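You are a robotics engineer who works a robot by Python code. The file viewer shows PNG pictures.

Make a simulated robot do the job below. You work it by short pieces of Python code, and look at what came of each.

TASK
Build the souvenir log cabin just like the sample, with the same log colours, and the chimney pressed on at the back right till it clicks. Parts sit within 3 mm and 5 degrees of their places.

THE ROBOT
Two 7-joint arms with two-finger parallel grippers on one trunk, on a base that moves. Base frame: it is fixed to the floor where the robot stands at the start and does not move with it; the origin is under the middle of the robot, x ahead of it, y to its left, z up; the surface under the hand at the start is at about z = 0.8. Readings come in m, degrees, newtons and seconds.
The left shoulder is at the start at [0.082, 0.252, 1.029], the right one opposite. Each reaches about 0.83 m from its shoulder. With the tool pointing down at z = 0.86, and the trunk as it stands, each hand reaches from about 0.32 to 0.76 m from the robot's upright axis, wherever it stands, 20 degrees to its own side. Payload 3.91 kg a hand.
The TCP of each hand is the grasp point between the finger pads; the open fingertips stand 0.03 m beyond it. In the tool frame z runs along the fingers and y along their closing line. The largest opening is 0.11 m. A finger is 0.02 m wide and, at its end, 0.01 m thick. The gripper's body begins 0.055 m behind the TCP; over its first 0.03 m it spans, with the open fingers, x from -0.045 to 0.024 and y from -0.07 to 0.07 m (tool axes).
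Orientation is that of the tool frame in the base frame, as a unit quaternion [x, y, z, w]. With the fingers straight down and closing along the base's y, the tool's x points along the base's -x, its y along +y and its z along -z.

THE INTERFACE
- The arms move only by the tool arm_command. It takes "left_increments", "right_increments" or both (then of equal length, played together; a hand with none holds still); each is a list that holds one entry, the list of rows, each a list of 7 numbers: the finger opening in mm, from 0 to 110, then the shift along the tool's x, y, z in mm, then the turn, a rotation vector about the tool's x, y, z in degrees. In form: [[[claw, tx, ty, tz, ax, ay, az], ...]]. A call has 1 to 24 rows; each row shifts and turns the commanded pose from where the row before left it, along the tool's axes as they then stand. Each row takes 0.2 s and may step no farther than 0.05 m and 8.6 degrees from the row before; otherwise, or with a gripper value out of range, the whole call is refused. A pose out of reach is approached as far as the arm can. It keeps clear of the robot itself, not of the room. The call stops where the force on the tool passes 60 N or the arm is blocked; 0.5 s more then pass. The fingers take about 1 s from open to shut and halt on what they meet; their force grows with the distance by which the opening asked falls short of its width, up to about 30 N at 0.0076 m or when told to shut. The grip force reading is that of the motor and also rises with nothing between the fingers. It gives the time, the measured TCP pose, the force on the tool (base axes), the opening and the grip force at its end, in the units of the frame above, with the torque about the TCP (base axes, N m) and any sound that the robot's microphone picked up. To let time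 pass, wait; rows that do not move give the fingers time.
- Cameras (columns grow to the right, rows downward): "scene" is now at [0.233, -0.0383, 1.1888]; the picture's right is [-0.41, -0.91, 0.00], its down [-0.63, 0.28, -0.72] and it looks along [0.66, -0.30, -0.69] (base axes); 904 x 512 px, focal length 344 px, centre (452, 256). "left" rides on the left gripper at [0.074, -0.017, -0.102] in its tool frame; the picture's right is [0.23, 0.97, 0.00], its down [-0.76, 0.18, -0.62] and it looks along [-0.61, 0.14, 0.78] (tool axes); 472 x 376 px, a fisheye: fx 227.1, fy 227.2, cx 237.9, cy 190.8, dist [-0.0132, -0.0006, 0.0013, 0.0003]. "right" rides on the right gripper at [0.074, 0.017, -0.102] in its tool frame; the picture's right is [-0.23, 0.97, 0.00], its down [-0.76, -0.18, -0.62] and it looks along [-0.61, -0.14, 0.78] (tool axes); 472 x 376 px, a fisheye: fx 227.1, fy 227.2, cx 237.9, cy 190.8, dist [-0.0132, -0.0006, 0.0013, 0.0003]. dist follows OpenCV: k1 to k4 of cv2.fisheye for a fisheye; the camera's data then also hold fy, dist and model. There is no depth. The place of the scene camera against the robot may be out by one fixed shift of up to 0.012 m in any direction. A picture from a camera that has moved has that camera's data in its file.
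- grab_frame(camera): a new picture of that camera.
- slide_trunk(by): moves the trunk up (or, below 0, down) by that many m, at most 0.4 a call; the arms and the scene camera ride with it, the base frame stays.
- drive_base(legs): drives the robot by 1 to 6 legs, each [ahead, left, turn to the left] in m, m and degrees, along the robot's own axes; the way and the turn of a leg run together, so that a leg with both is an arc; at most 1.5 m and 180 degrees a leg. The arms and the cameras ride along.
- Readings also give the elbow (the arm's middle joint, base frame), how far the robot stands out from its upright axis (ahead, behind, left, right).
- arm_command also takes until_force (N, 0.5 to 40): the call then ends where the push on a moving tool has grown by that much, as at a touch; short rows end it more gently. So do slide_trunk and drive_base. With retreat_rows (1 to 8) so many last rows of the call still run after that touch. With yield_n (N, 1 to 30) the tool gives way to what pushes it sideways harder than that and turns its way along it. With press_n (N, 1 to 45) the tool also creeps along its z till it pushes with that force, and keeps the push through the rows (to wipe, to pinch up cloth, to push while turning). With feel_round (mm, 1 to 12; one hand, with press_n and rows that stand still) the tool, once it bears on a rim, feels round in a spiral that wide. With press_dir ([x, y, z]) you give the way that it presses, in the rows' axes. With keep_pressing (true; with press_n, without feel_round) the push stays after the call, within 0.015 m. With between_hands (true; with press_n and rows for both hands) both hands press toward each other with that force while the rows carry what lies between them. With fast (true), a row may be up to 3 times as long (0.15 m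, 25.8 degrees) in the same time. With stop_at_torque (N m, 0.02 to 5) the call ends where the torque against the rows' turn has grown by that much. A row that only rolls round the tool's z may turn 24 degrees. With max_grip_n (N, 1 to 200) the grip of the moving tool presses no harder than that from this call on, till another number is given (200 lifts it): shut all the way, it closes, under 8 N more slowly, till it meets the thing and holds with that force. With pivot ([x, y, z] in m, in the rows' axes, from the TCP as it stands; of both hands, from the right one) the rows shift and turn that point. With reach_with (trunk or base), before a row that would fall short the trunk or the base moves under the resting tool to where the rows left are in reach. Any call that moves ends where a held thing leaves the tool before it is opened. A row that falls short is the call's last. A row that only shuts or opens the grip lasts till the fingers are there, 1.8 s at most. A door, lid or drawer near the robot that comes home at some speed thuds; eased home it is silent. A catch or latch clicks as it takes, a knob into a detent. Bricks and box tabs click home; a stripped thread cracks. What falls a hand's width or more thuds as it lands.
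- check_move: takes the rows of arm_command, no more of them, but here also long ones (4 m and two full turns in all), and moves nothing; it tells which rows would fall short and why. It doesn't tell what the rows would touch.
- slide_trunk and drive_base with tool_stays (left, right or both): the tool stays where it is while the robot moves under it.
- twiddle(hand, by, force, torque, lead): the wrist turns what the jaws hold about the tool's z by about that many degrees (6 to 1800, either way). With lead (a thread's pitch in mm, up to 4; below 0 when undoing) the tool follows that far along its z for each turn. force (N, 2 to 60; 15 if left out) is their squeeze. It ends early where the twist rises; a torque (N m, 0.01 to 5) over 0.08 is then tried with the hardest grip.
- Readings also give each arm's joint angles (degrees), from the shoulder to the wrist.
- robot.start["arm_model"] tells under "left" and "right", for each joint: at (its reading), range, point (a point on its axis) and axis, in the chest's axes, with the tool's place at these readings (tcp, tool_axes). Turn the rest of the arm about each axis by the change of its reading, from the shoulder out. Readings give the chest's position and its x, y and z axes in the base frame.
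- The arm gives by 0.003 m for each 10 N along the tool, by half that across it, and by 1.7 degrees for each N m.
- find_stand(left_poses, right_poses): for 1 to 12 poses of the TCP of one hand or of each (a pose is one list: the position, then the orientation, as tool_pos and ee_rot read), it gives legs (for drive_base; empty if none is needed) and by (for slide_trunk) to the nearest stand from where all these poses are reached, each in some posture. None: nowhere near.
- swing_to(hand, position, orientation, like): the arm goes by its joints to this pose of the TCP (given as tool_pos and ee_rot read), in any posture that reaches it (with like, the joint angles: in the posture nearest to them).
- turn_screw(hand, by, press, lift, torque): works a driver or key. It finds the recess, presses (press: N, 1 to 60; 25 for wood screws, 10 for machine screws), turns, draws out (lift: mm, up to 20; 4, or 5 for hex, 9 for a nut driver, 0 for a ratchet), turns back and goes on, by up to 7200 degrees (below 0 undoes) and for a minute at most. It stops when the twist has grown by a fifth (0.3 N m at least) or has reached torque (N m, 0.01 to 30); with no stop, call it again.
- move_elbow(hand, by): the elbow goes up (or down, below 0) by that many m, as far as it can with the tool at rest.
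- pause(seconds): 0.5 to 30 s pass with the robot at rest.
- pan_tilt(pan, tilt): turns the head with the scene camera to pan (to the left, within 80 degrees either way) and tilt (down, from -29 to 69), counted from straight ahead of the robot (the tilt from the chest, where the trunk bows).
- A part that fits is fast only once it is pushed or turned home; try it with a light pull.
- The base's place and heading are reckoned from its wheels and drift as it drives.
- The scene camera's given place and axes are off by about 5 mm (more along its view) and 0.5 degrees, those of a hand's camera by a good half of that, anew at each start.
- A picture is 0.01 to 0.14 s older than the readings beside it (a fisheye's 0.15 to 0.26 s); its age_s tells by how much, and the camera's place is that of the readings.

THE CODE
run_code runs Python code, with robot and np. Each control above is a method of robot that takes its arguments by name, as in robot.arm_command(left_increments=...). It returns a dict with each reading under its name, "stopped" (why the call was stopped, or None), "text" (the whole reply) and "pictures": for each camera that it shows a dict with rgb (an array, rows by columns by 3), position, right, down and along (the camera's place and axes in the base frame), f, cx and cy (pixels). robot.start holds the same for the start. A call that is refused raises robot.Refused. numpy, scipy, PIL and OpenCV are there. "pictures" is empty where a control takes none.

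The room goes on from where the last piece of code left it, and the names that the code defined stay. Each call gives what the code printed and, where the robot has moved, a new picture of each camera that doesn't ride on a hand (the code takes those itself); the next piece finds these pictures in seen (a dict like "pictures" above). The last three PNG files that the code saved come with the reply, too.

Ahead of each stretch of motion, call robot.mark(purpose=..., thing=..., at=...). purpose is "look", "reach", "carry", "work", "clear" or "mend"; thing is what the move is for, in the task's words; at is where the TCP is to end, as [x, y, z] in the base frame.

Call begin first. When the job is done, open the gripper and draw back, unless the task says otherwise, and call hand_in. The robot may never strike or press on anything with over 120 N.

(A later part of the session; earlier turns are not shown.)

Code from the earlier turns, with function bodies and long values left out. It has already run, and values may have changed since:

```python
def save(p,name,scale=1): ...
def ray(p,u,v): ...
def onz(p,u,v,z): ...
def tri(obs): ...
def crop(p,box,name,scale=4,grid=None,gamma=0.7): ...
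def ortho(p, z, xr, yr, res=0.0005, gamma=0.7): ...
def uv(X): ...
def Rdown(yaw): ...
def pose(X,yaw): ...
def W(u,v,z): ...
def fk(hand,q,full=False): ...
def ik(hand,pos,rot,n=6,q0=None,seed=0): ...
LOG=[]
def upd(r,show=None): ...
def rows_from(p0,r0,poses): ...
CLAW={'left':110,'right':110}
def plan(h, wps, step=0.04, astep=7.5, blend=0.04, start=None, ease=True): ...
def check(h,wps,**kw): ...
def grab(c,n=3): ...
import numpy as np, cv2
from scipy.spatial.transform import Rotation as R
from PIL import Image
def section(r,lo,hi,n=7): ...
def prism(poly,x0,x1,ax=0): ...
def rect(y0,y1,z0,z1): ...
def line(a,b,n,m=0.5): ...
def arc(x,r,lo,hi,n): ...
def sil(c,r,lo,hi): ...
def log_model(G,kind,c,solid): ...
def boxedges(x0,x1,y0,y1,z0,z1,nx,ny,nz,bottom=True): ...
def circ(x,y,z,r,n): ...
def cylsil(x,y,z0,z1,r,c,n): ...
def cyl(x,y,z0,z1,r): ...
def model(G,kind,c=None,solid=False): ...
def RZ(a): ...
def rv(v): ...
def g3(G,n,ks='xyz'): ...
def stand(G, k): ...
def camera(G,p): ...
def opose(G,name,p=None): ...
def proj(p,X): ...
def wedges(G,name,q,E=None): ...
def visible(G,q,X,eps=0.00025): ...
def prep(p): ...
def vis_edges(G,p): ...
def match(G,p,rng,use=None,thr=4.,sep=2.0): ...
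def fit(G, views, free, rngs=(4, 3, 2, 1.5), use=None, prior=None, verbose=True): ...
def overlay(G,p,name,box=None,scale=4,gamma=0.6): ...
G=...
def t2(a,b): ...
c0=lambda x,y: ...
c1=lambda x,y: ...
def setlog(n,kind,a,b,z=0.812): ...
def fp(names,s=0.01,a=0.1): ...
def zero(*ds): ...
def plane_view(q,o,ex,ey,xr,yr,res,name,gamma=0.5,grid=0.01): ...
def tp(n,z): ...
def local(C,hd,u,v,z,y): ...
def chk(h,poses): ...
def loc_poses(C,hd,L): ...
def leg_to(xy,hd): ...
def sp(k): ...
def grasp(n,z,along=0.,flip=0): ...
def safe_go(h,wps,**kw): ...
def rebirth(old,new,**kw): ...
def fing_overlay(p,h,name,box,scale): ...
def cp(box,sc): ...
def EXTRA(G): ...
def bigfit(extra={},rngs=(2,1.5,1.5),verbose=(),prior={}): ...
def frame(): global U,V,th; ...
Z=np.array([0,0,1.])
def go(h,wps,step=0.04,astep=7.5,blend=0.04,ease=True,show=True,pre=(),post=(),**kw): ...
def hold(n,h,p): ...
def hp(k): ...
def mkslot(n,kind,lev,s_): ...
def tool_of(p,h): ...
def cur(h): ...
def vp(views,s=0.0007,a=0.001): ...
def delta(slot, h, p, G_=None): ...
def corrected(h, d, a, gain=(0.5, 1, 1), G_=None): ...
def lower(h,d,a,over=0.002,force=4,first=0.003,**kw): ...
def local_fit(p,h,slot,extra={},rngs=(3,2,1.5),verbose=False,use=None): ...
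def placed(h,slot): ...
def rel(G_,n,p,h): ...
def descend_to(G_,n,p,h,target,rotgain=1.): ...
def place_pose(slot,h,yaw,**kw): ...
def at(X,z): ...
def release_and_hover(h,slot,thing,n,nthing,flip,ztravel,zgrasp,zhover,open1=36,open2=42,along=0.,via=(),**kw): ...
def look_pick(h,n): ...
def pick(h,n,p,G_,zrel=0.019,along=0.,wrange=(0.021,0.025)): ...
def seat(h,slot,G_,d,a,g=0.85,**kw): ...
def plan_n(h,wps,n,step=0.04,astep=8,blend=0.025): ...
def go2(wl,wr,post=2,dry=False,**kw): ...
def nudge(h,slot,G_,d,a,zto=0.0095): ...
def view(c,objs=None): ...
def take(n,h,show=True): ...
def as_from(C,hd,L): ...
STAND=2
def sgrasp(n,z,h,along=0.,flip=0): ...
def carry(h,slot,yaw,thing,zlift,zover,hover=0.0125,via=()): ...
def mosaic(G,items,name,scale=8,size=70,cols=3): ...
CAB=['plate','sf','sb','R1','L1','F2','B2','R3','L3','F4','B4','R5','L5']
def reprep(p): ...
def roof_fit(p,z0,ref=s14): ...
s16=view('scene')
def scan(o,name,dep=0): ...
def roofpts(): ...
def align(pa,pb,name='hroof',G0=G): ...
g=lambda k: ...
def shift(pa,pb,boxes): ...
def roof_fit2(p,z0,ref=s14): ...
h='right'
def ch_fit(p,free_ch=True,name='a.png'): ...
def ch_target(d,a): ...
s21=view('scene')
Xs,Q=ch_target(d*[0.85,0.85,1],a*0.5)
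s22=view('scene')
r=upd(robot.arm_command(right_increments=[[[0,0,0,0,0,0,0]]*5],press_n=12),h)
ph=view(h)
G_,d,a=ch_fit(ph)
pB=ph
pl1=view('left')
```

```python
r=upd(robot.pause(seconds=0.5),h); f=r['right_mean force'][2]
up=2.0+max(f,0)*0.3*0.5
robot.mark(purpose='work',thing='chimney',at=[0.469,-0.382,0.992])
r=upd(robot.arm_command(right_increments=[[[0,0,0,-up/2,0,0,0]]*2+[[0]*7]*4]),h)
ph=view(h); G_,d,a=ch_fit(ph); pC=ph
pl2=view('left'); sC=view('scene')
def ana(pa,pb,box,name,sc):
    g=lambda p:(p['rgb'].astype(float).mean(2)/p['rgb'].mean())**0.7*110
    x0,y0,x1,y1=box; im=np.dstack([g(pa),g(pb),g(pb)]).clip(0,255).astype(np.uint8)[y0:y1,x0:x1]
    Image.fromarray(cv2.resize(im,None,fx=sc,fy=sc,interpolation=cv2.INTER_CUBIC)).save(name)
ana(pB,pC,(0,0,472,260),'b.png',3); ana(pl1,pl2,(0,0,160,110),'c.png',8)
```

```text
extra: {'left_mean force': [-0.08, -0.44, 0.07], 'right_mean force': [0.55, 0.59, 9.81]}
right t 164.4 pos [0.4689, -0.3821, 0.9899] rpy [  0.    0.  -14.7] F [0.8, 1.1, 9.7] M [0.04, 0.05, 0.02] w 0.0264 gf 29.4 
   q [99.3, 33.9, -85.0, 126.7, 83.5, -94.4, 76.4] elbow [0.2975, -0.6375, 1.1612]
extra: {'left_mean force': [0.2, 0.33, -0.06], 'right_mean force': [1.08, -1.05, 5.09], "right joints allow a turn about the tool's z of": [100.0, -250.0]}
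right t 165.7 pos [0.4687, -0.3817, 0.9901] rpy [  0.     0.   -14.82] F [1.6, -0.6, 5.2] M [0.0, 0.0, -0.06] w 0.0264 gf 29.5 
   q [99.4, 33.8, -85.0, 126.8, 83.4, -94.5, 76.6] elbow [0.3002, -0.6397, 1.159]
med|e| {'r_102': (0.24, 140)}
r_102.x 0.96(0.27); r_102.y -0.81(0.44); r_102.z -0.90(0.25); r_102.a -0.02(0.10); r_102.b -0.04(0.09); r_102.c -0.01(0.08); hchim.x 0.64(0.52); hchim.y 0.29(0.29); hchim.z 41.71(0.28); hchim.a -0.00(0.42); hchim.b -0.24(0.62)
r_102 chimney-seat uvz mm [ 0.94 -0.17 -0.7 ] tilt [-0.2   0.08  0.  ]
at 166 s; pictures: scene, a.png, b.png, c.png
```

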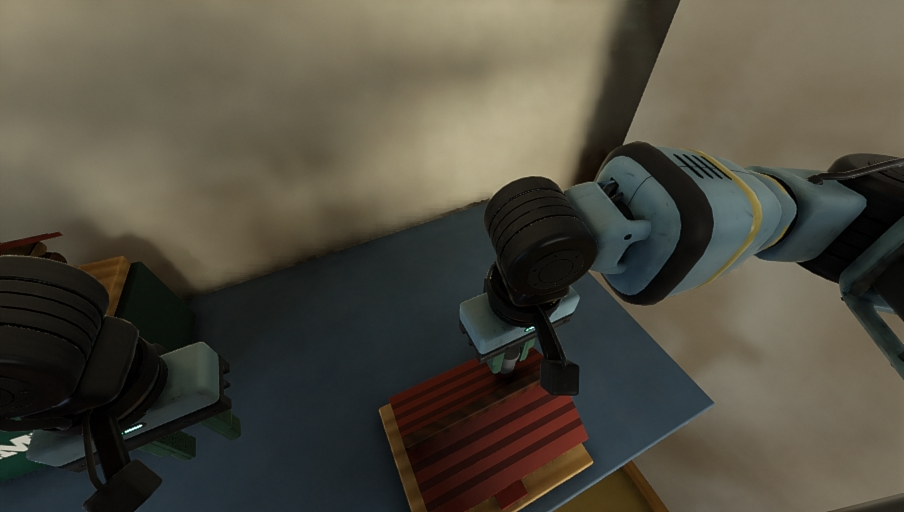

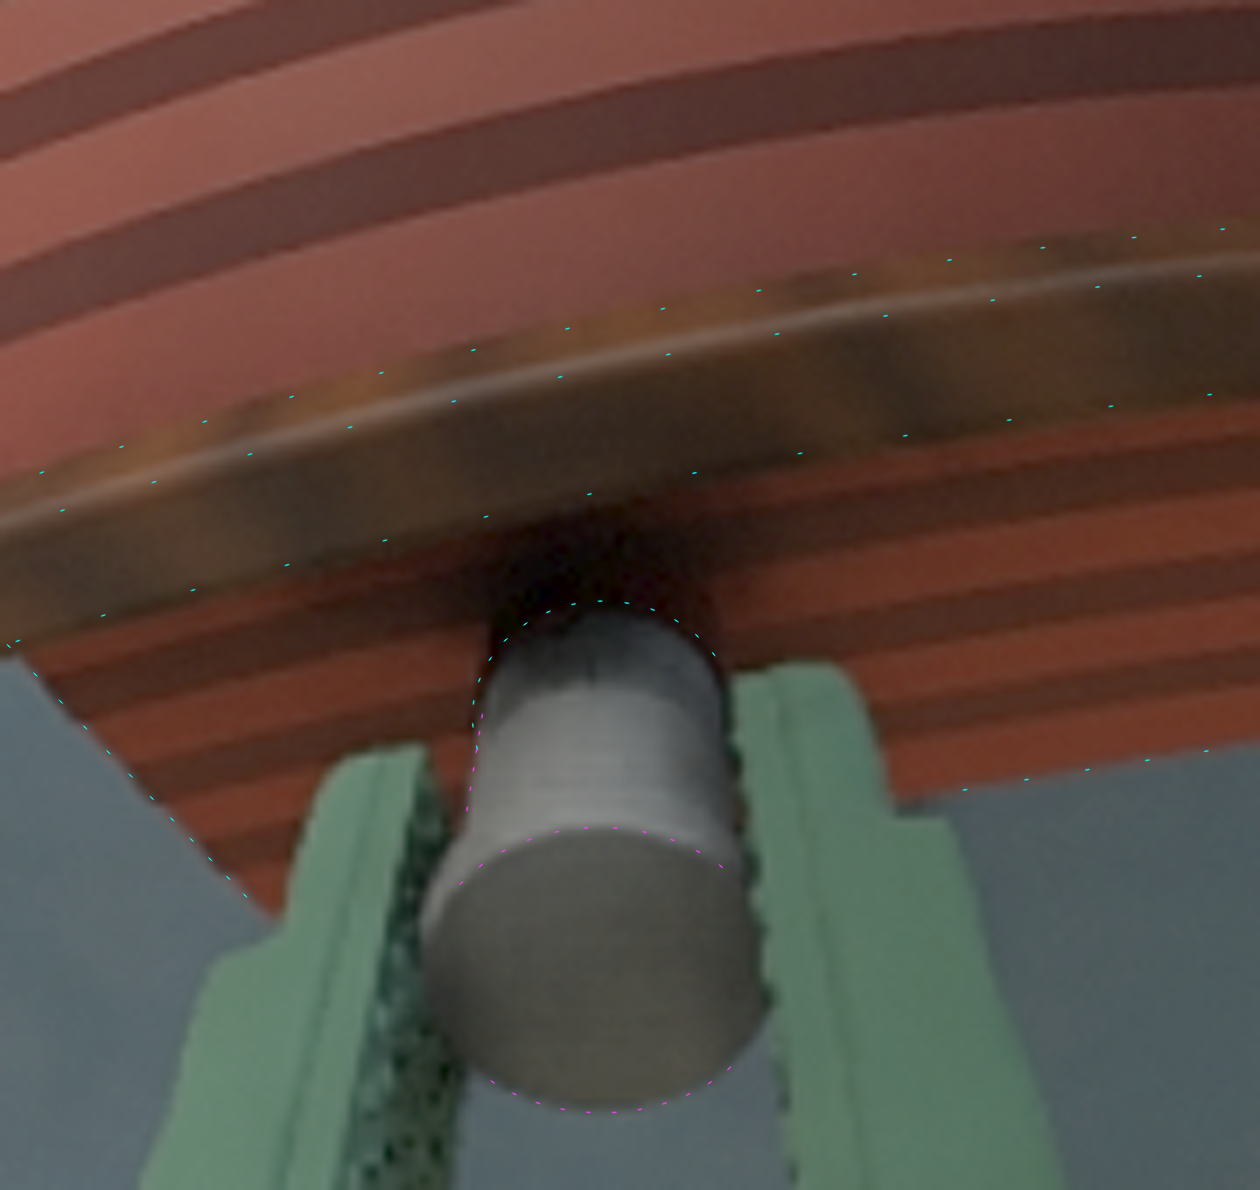

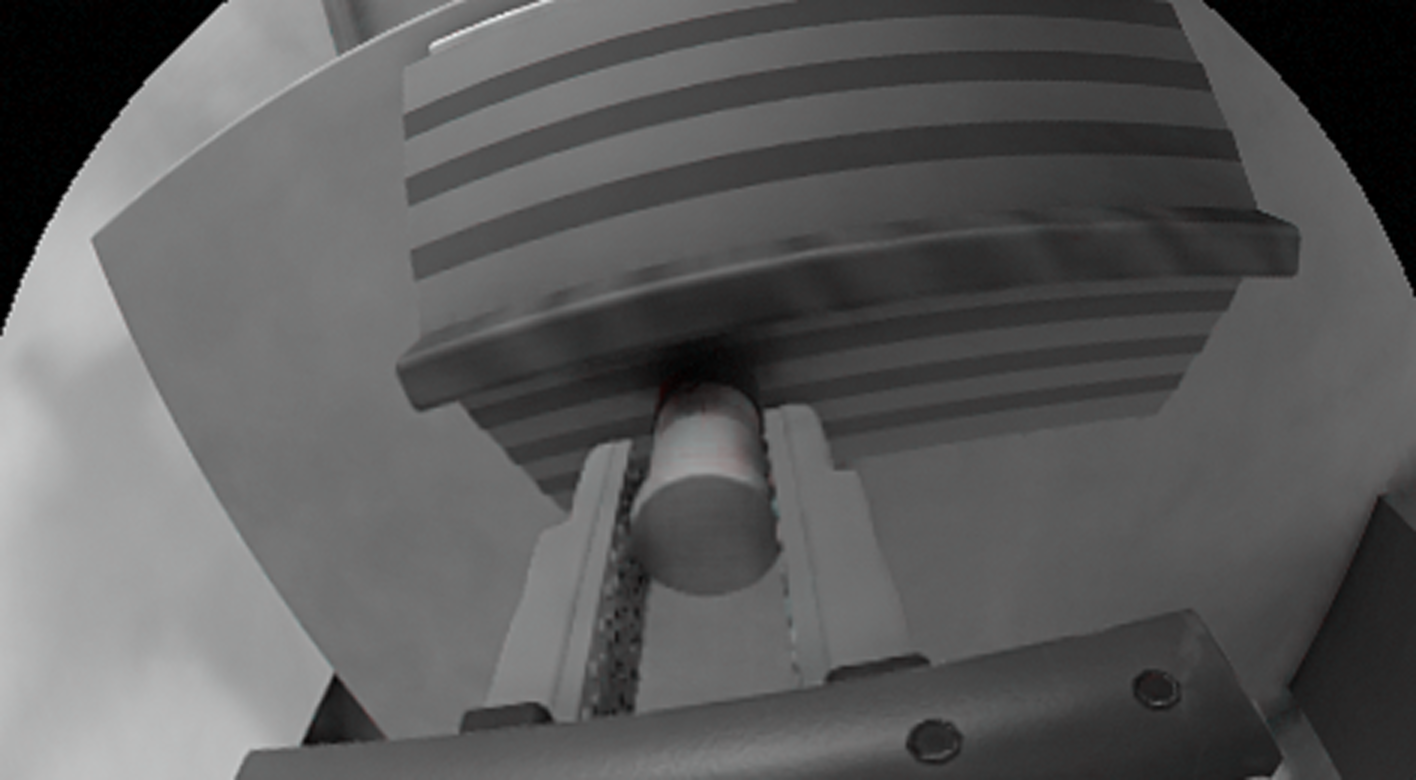

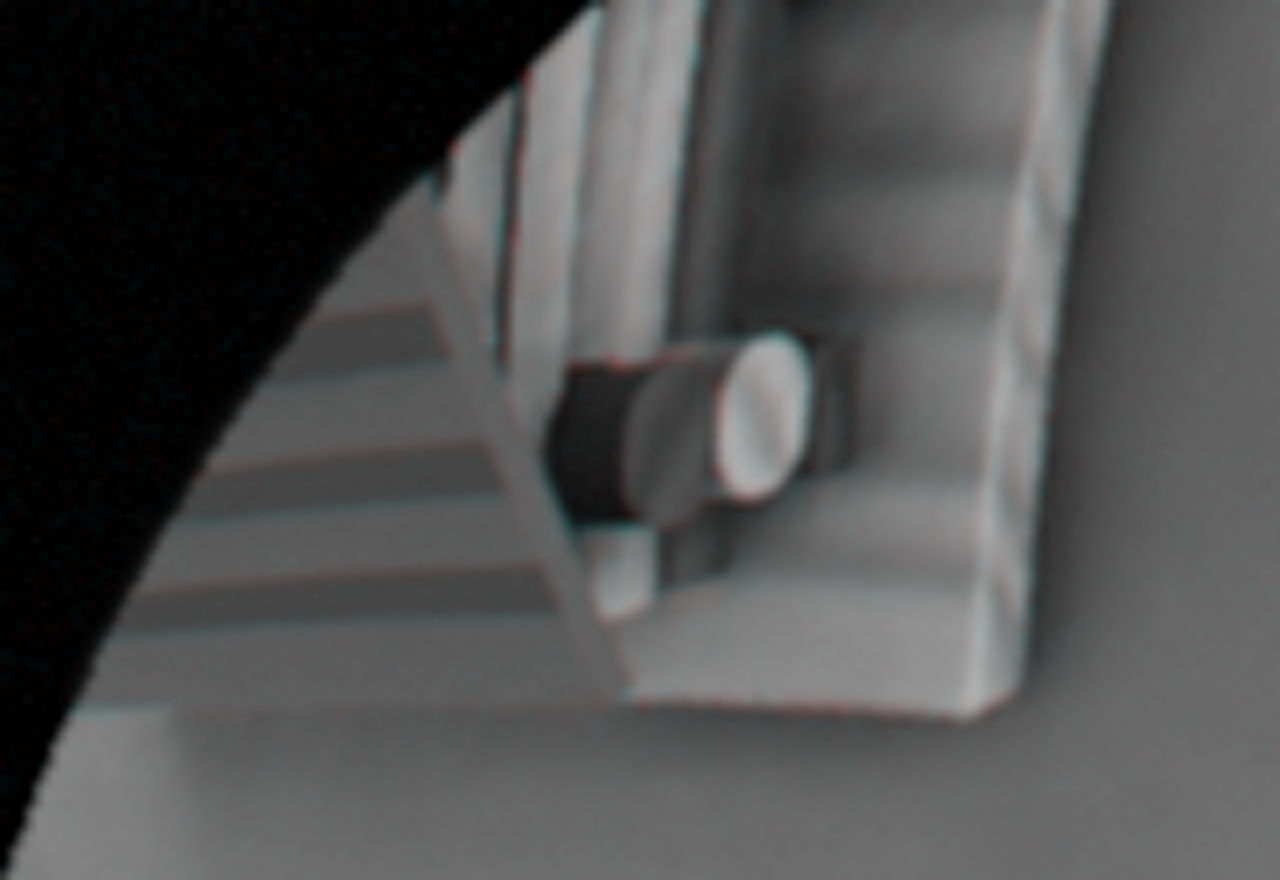

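```python
r=upd(robot.arm_command(right_increments=[[[0,0,0,-2.0,0,0,0]]*3+[[0]*7]*4]),h)
ph=view(h); G_,d,a=ch_fit(ph); pC=ph
pl3=view('left'); sC=view('scene')
ana(pB,pC,(0,0,472,260),'b.png',3); ana(pl2,pl3,(0,0,160,110),'c.png',8)
```

```text
extra: {'left_mean force': [-0.32, -0.02, -0.32], 'right_mean force': [0.18, -0.14, -1.78], "right joints allow a turn about the tool's z of": [100.0, -250.0]}
right t 167.2 pos [0.4699, -0.3827, 0.9954] rpy [ -0.11  -0.01 -14.82] F [-0.2, -0.1, -1.4] M [-0.07, -0.06, 0.01] w 0.0264 gf 30.1 
   q [99.8, 33.7, -84.5, 126.9, 84.2, -95.0, 76.7] elbow [0.2979, -0.6377, 1.1627]
med|e| {'r_105': (0.29, 117)}
r_105.x 0.42(0.32); r_105.y -0.28(0.56); r_105.z -0.81(0.75); r_105.a 0.04(0.11); r_105.b 0.03(0.11); r_105.c -0.03(0.09); hchim.x 0.65(0.33); hchim.y 0.31(0.22); hchim.z 41.72(0.28); hchim.a -0.05(0.38); hchim.b -0.17(0.42)
r_105 chimney-seat uvz mm [1.23 2.16 4.39] tilt [-0.07  0.14  0.  ]
at 167 s; pictures: scene, a.png, b.png, c.png
```

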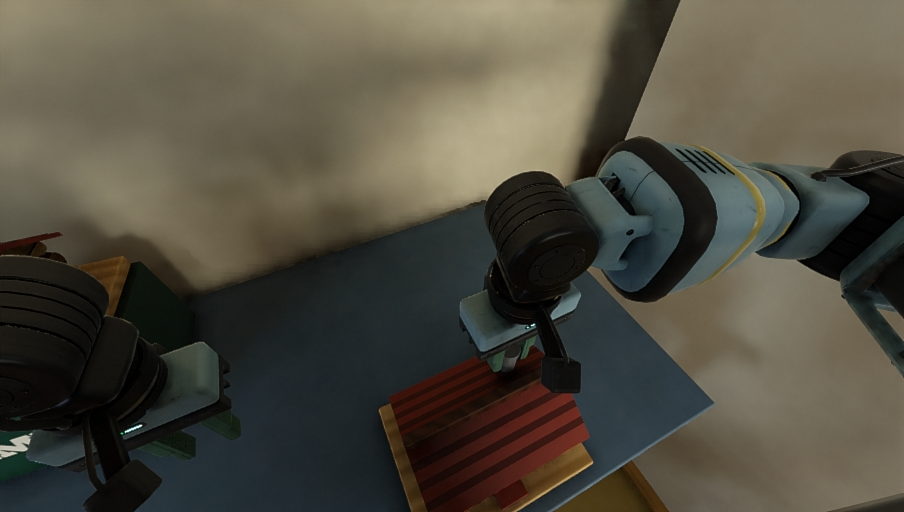

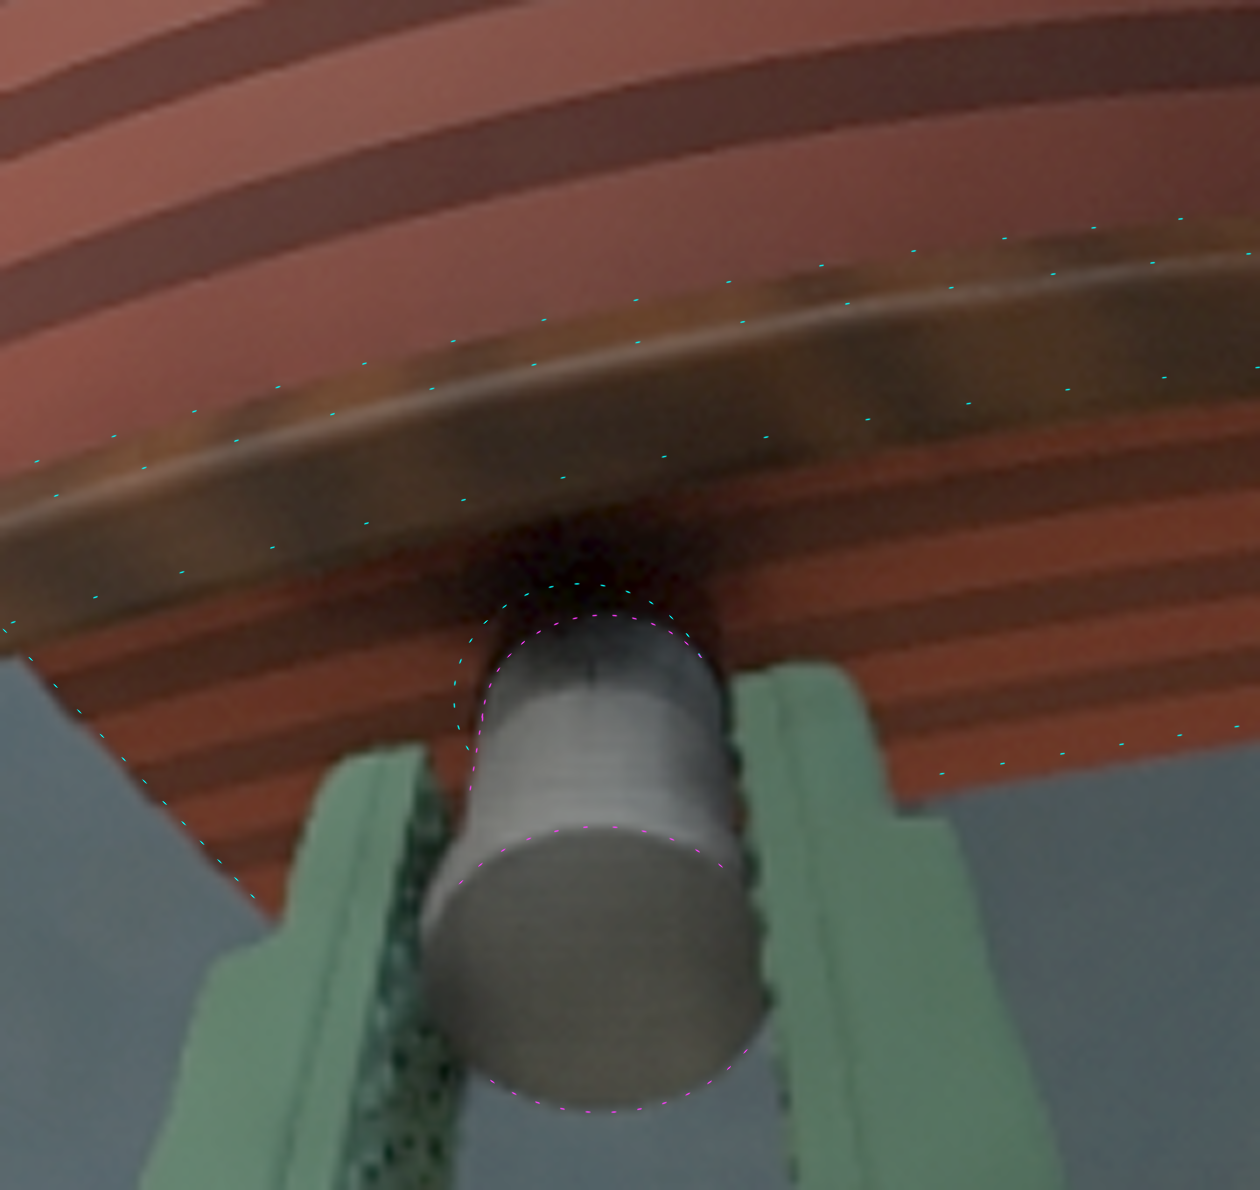

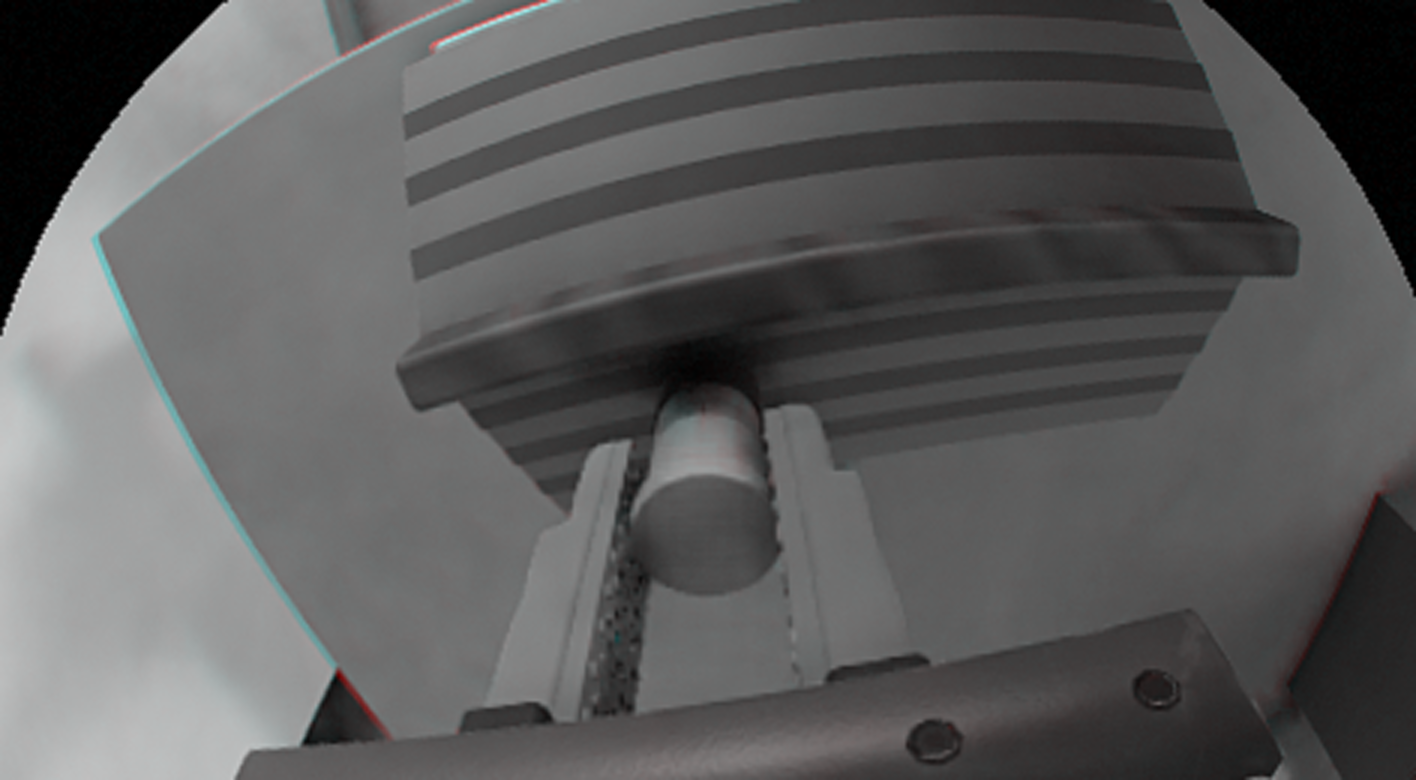

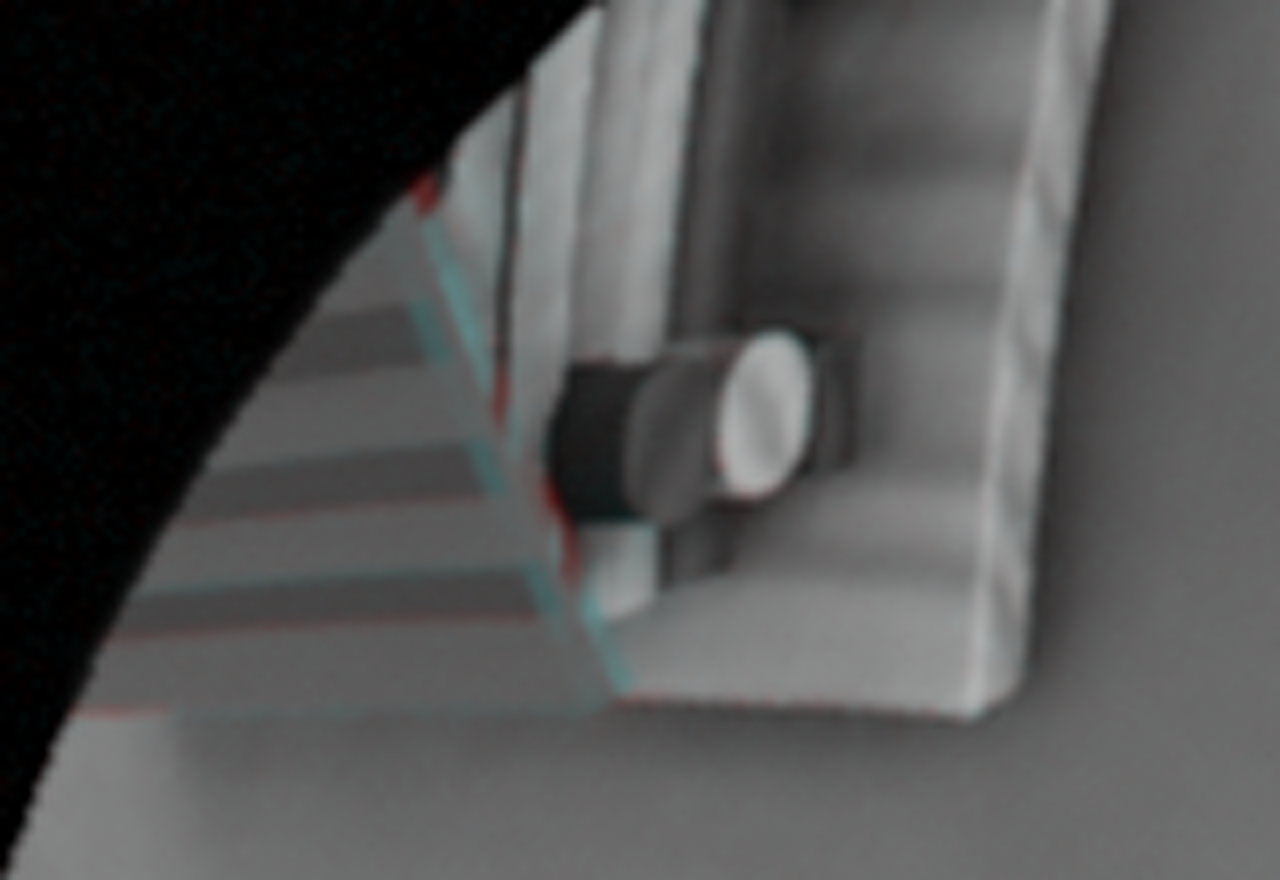

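```python
robot.mark(purpose='work',thing='chimney',at=[0.469,-0.3815,0.990])
r=upd(robot.arm_command(right_increments=[[[0,1.2,1.0,1.5,0,0,0]]+[[0,0,0,1.5,0,0,0]]*4+[[0]*7]*2],until_force=4),h)
sD=view('scene'); sD['block']=[np.array([(455,290),(480,150),(904,150),(904,330),(600,330),(585,400),(535,400),(520,382),(485,380),(455,335)])]
print(type(s16['block'][0]))
Gs=roof_fit2(sD,0.0)
pl4=view('left'); ana(pl2,pl4,(0,0,160,110),'c.png',8)
```

```text
STOPPED: stopped in row 6 (right hand): the force on the tool changed by as much as was asked; the commanded pose now lies on the row's line, as far along as the tool got
extra: {"right joints allow a turn about the tool's z of": [100.0, -250.0], 'stopped in row 6 (right hand)': "the force on the tool changed by as much as was asked; the commanded pose now lies on the row's line, as far along as the tool got"}
right t 168.9 pos [0.4679, -0.3806, 0.9914] rpy [  0.     0.   -14.93] F [-0.1, 0.8, 0.1] M [0.0, 0.01, -0.01] w 0.0264 gf 30.2 
   q [99.3, 33.6, -84.8, 126.9, 83.5, -94.7, 76.9] elbow [0.2973, -0.6374, 1.1574]
<class 'list'>
med|e| {'s_108': (0.22, 150)}
ROOF.x -1.09(0.20); ROOF.y 0.04(0.15); ROOF.z 0.28(0.43); ROOF.c -0.53(0.13); ROOF.a 0.03(0.19); ROOF.b -0.04(0.15)
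at 169 s; pictures: scene, c2.png, c.png
```

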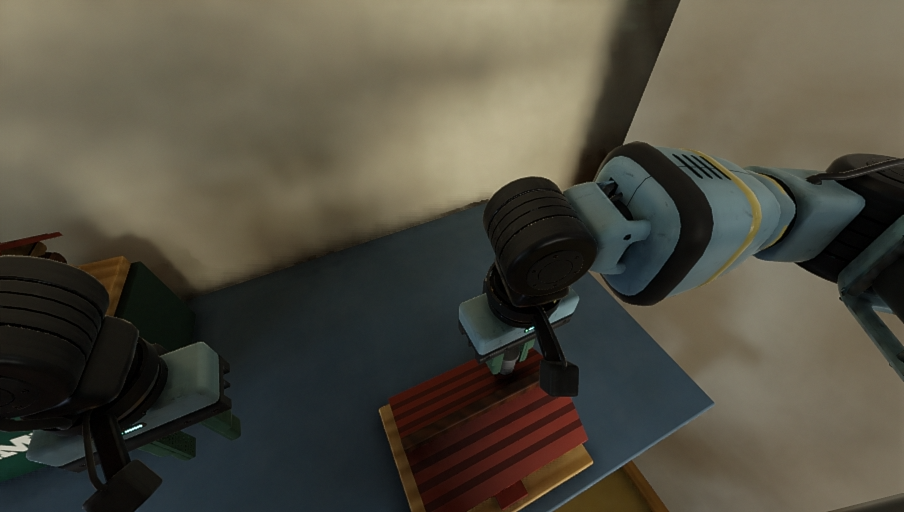

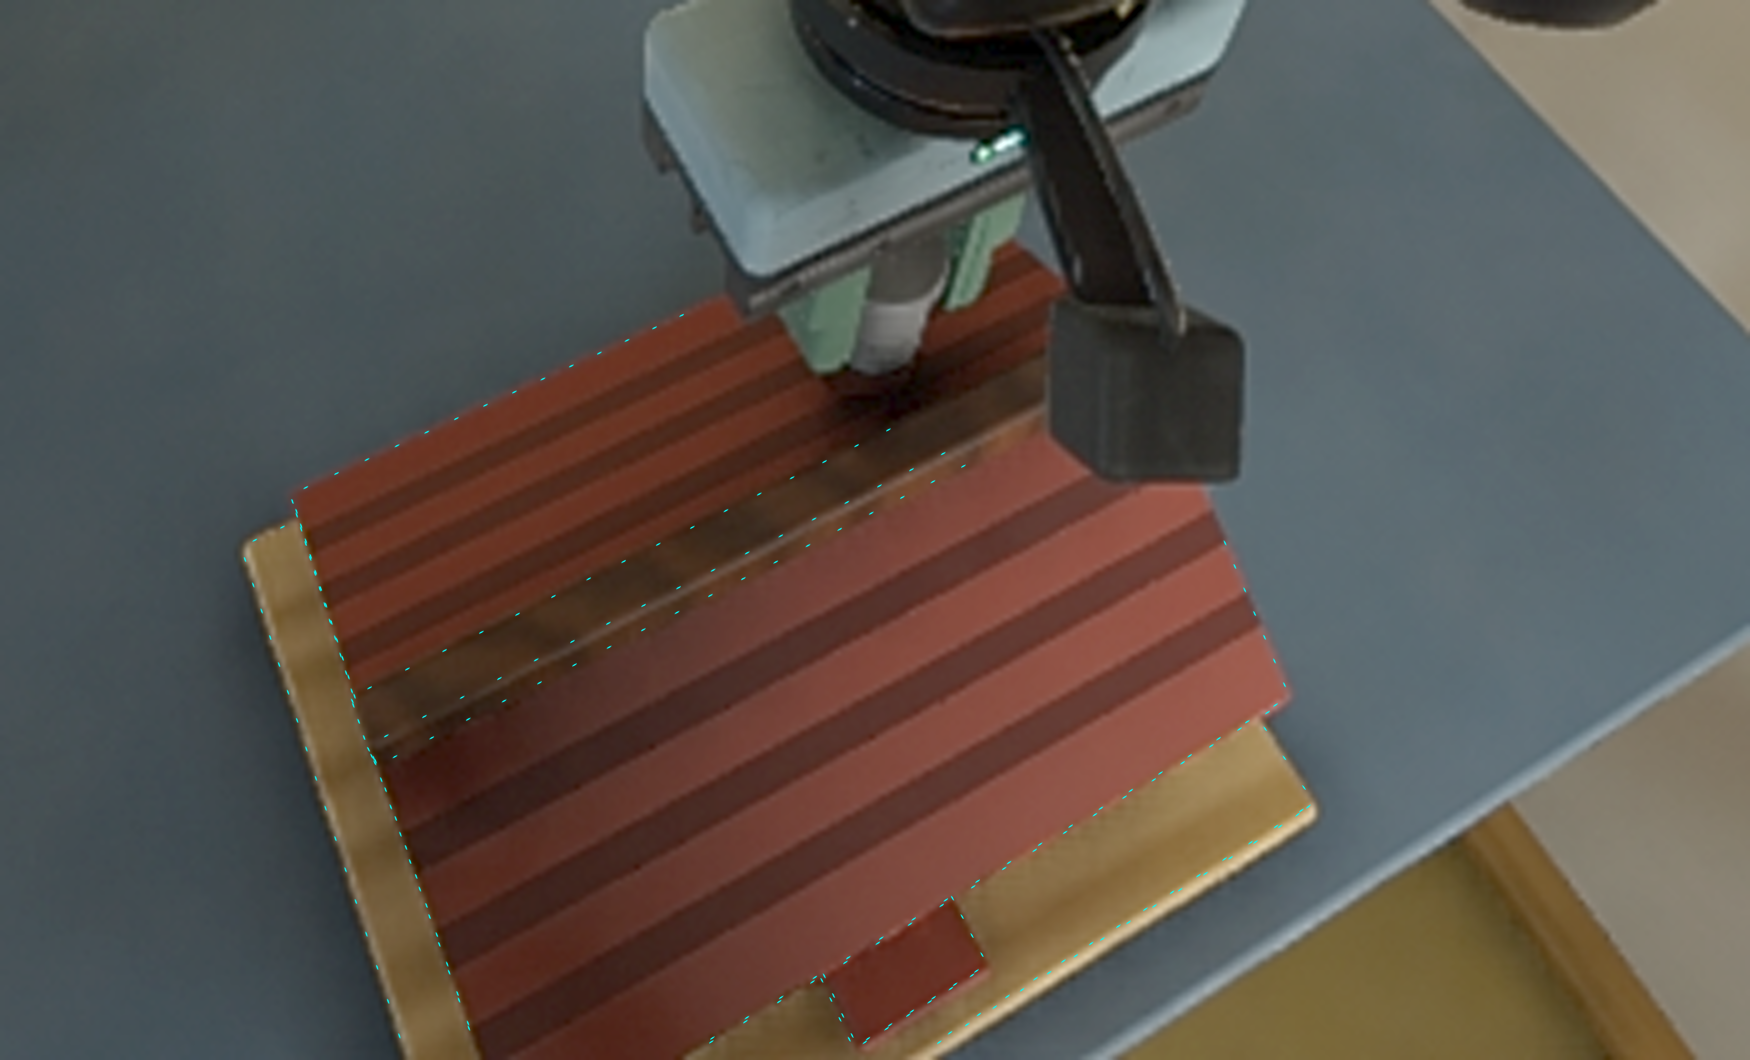

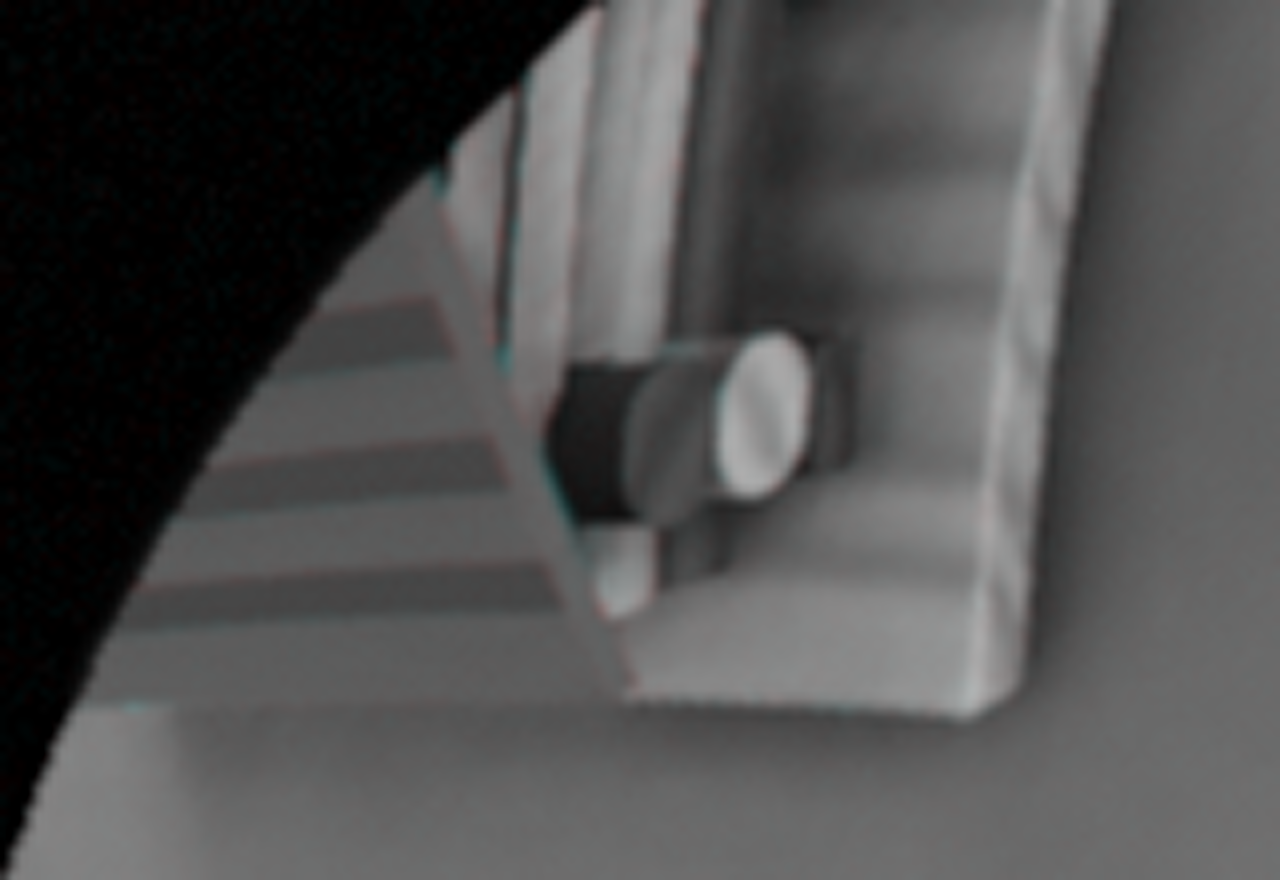

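```python
p0,q0_=cur(h); E=W(0.57,-0.44,1.05); CLAW[h]=0
robot.mark(purpose='clear',thing='chimney',at=E.tolist())
wps=[(at(p0,1.06),q0_,48),(E,q0_,48)]
assert 'every row is in reach' in check(h,wps,step=0.035,blend=0.025)['text']
r=go(h,wps,step=0.035,blend=0.025,pre=[48],post=[48,48]); placed(h,'CH')
sE=view('scene'); Gs=roof_fit2(sE,0.0)
sE['objs']=CAB+['ROOF','CH']; reprep(sE)
fit(Gs,[sE],{'CH.x':0.002,'CH.y':0.002,'CH.z':0.001},rngs=(2,1.5),use=['CH']); overlay(Gs,sE,'c2.png',(330,300,680,512),5)
pE=view(h); G_=dict(Gs); G_.update({k:v for k,v in G.items() if k.startswith(pE['id'])}); fit(G_,[pE],vp([pE],0.003,0.005),rngs=(4,3,2,1.5)); overlay(G_,pE,'a.png',(272,0,472,200),7)
pF=view('left'); G2=dict(Gs); G2.update({k:v for k,v in G.items() if k.startswith(pF['id'])}); fit(G2,[pF],vp([pF],0.003,0.01),rngs=(5,3,2,1.5),use=CAB+['ROOF']); overlay(G2,pF,'b.png',(0,0,160,110),8)
```

```text
9 rows: every row is in reach
extra: {'left_mean force': [0.01, 0.56, 0.08], 'right_mean force': [0.27, -0.18, -0.12], "right joints allow a turn about the tool's z of": [130.0, -210.0]}
right t 172.1 pos [0.4354, -0.5745, 1.0497] rpy [  0.     0.   -14.93] F [-0.5, -0.1, 0.1] M [-0.01, 0.0, 0.05] w 0.0482 gf 0.0 
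   q [102.5, 60.6, -75.8, 118.7, 91.4, -99.1, 42.0] elbow [0.154, -0.6852, 1.1923]
   miss uvz mm [-0.7 -0.2  0.1] rot [ 0.04 -0.21 -0.  ] chest [0.2416, -0.1262, 1.2104] [0.2233, -0.1117, -30.7]
med|e| {'s_110': (0.24, 227)}
ROOF.x -0.53(0.19); ROOF.y 0.01(0.14); ROOF.z 0.59(0.37); ROOF.c -0.46(0.11); ROOF.a -0.02(0.16); ROOF.b 0.00(0.14)
med|e| {'s_110': (0.22, 76)}
CH.x -0.62(0.41); CH.y -0.51(0.42); CH.z 0.18(0.95)
med|e| {'r_111': (0.26, 344)}
r_111.x 0.32(0.69); r_111.y -0.88(0.87); r_111.z 0.29(0.47); r_111.a 0.02(0.14); r_111.b 0.16(0.12); r_111.c -0.10(0.12)
med|e| {'l_112': (0.39, 176)}
l_112.x 1.46(1.44); l_112.y -2.24(1.67); l_112.z 5.39(1.06); l_112.a 0.33(0.27); l_112.b 0.15(0.27); l_112.c -0.41(0.22)
at 172 s; pictures: scene, c2.png, a.png, b.png
```

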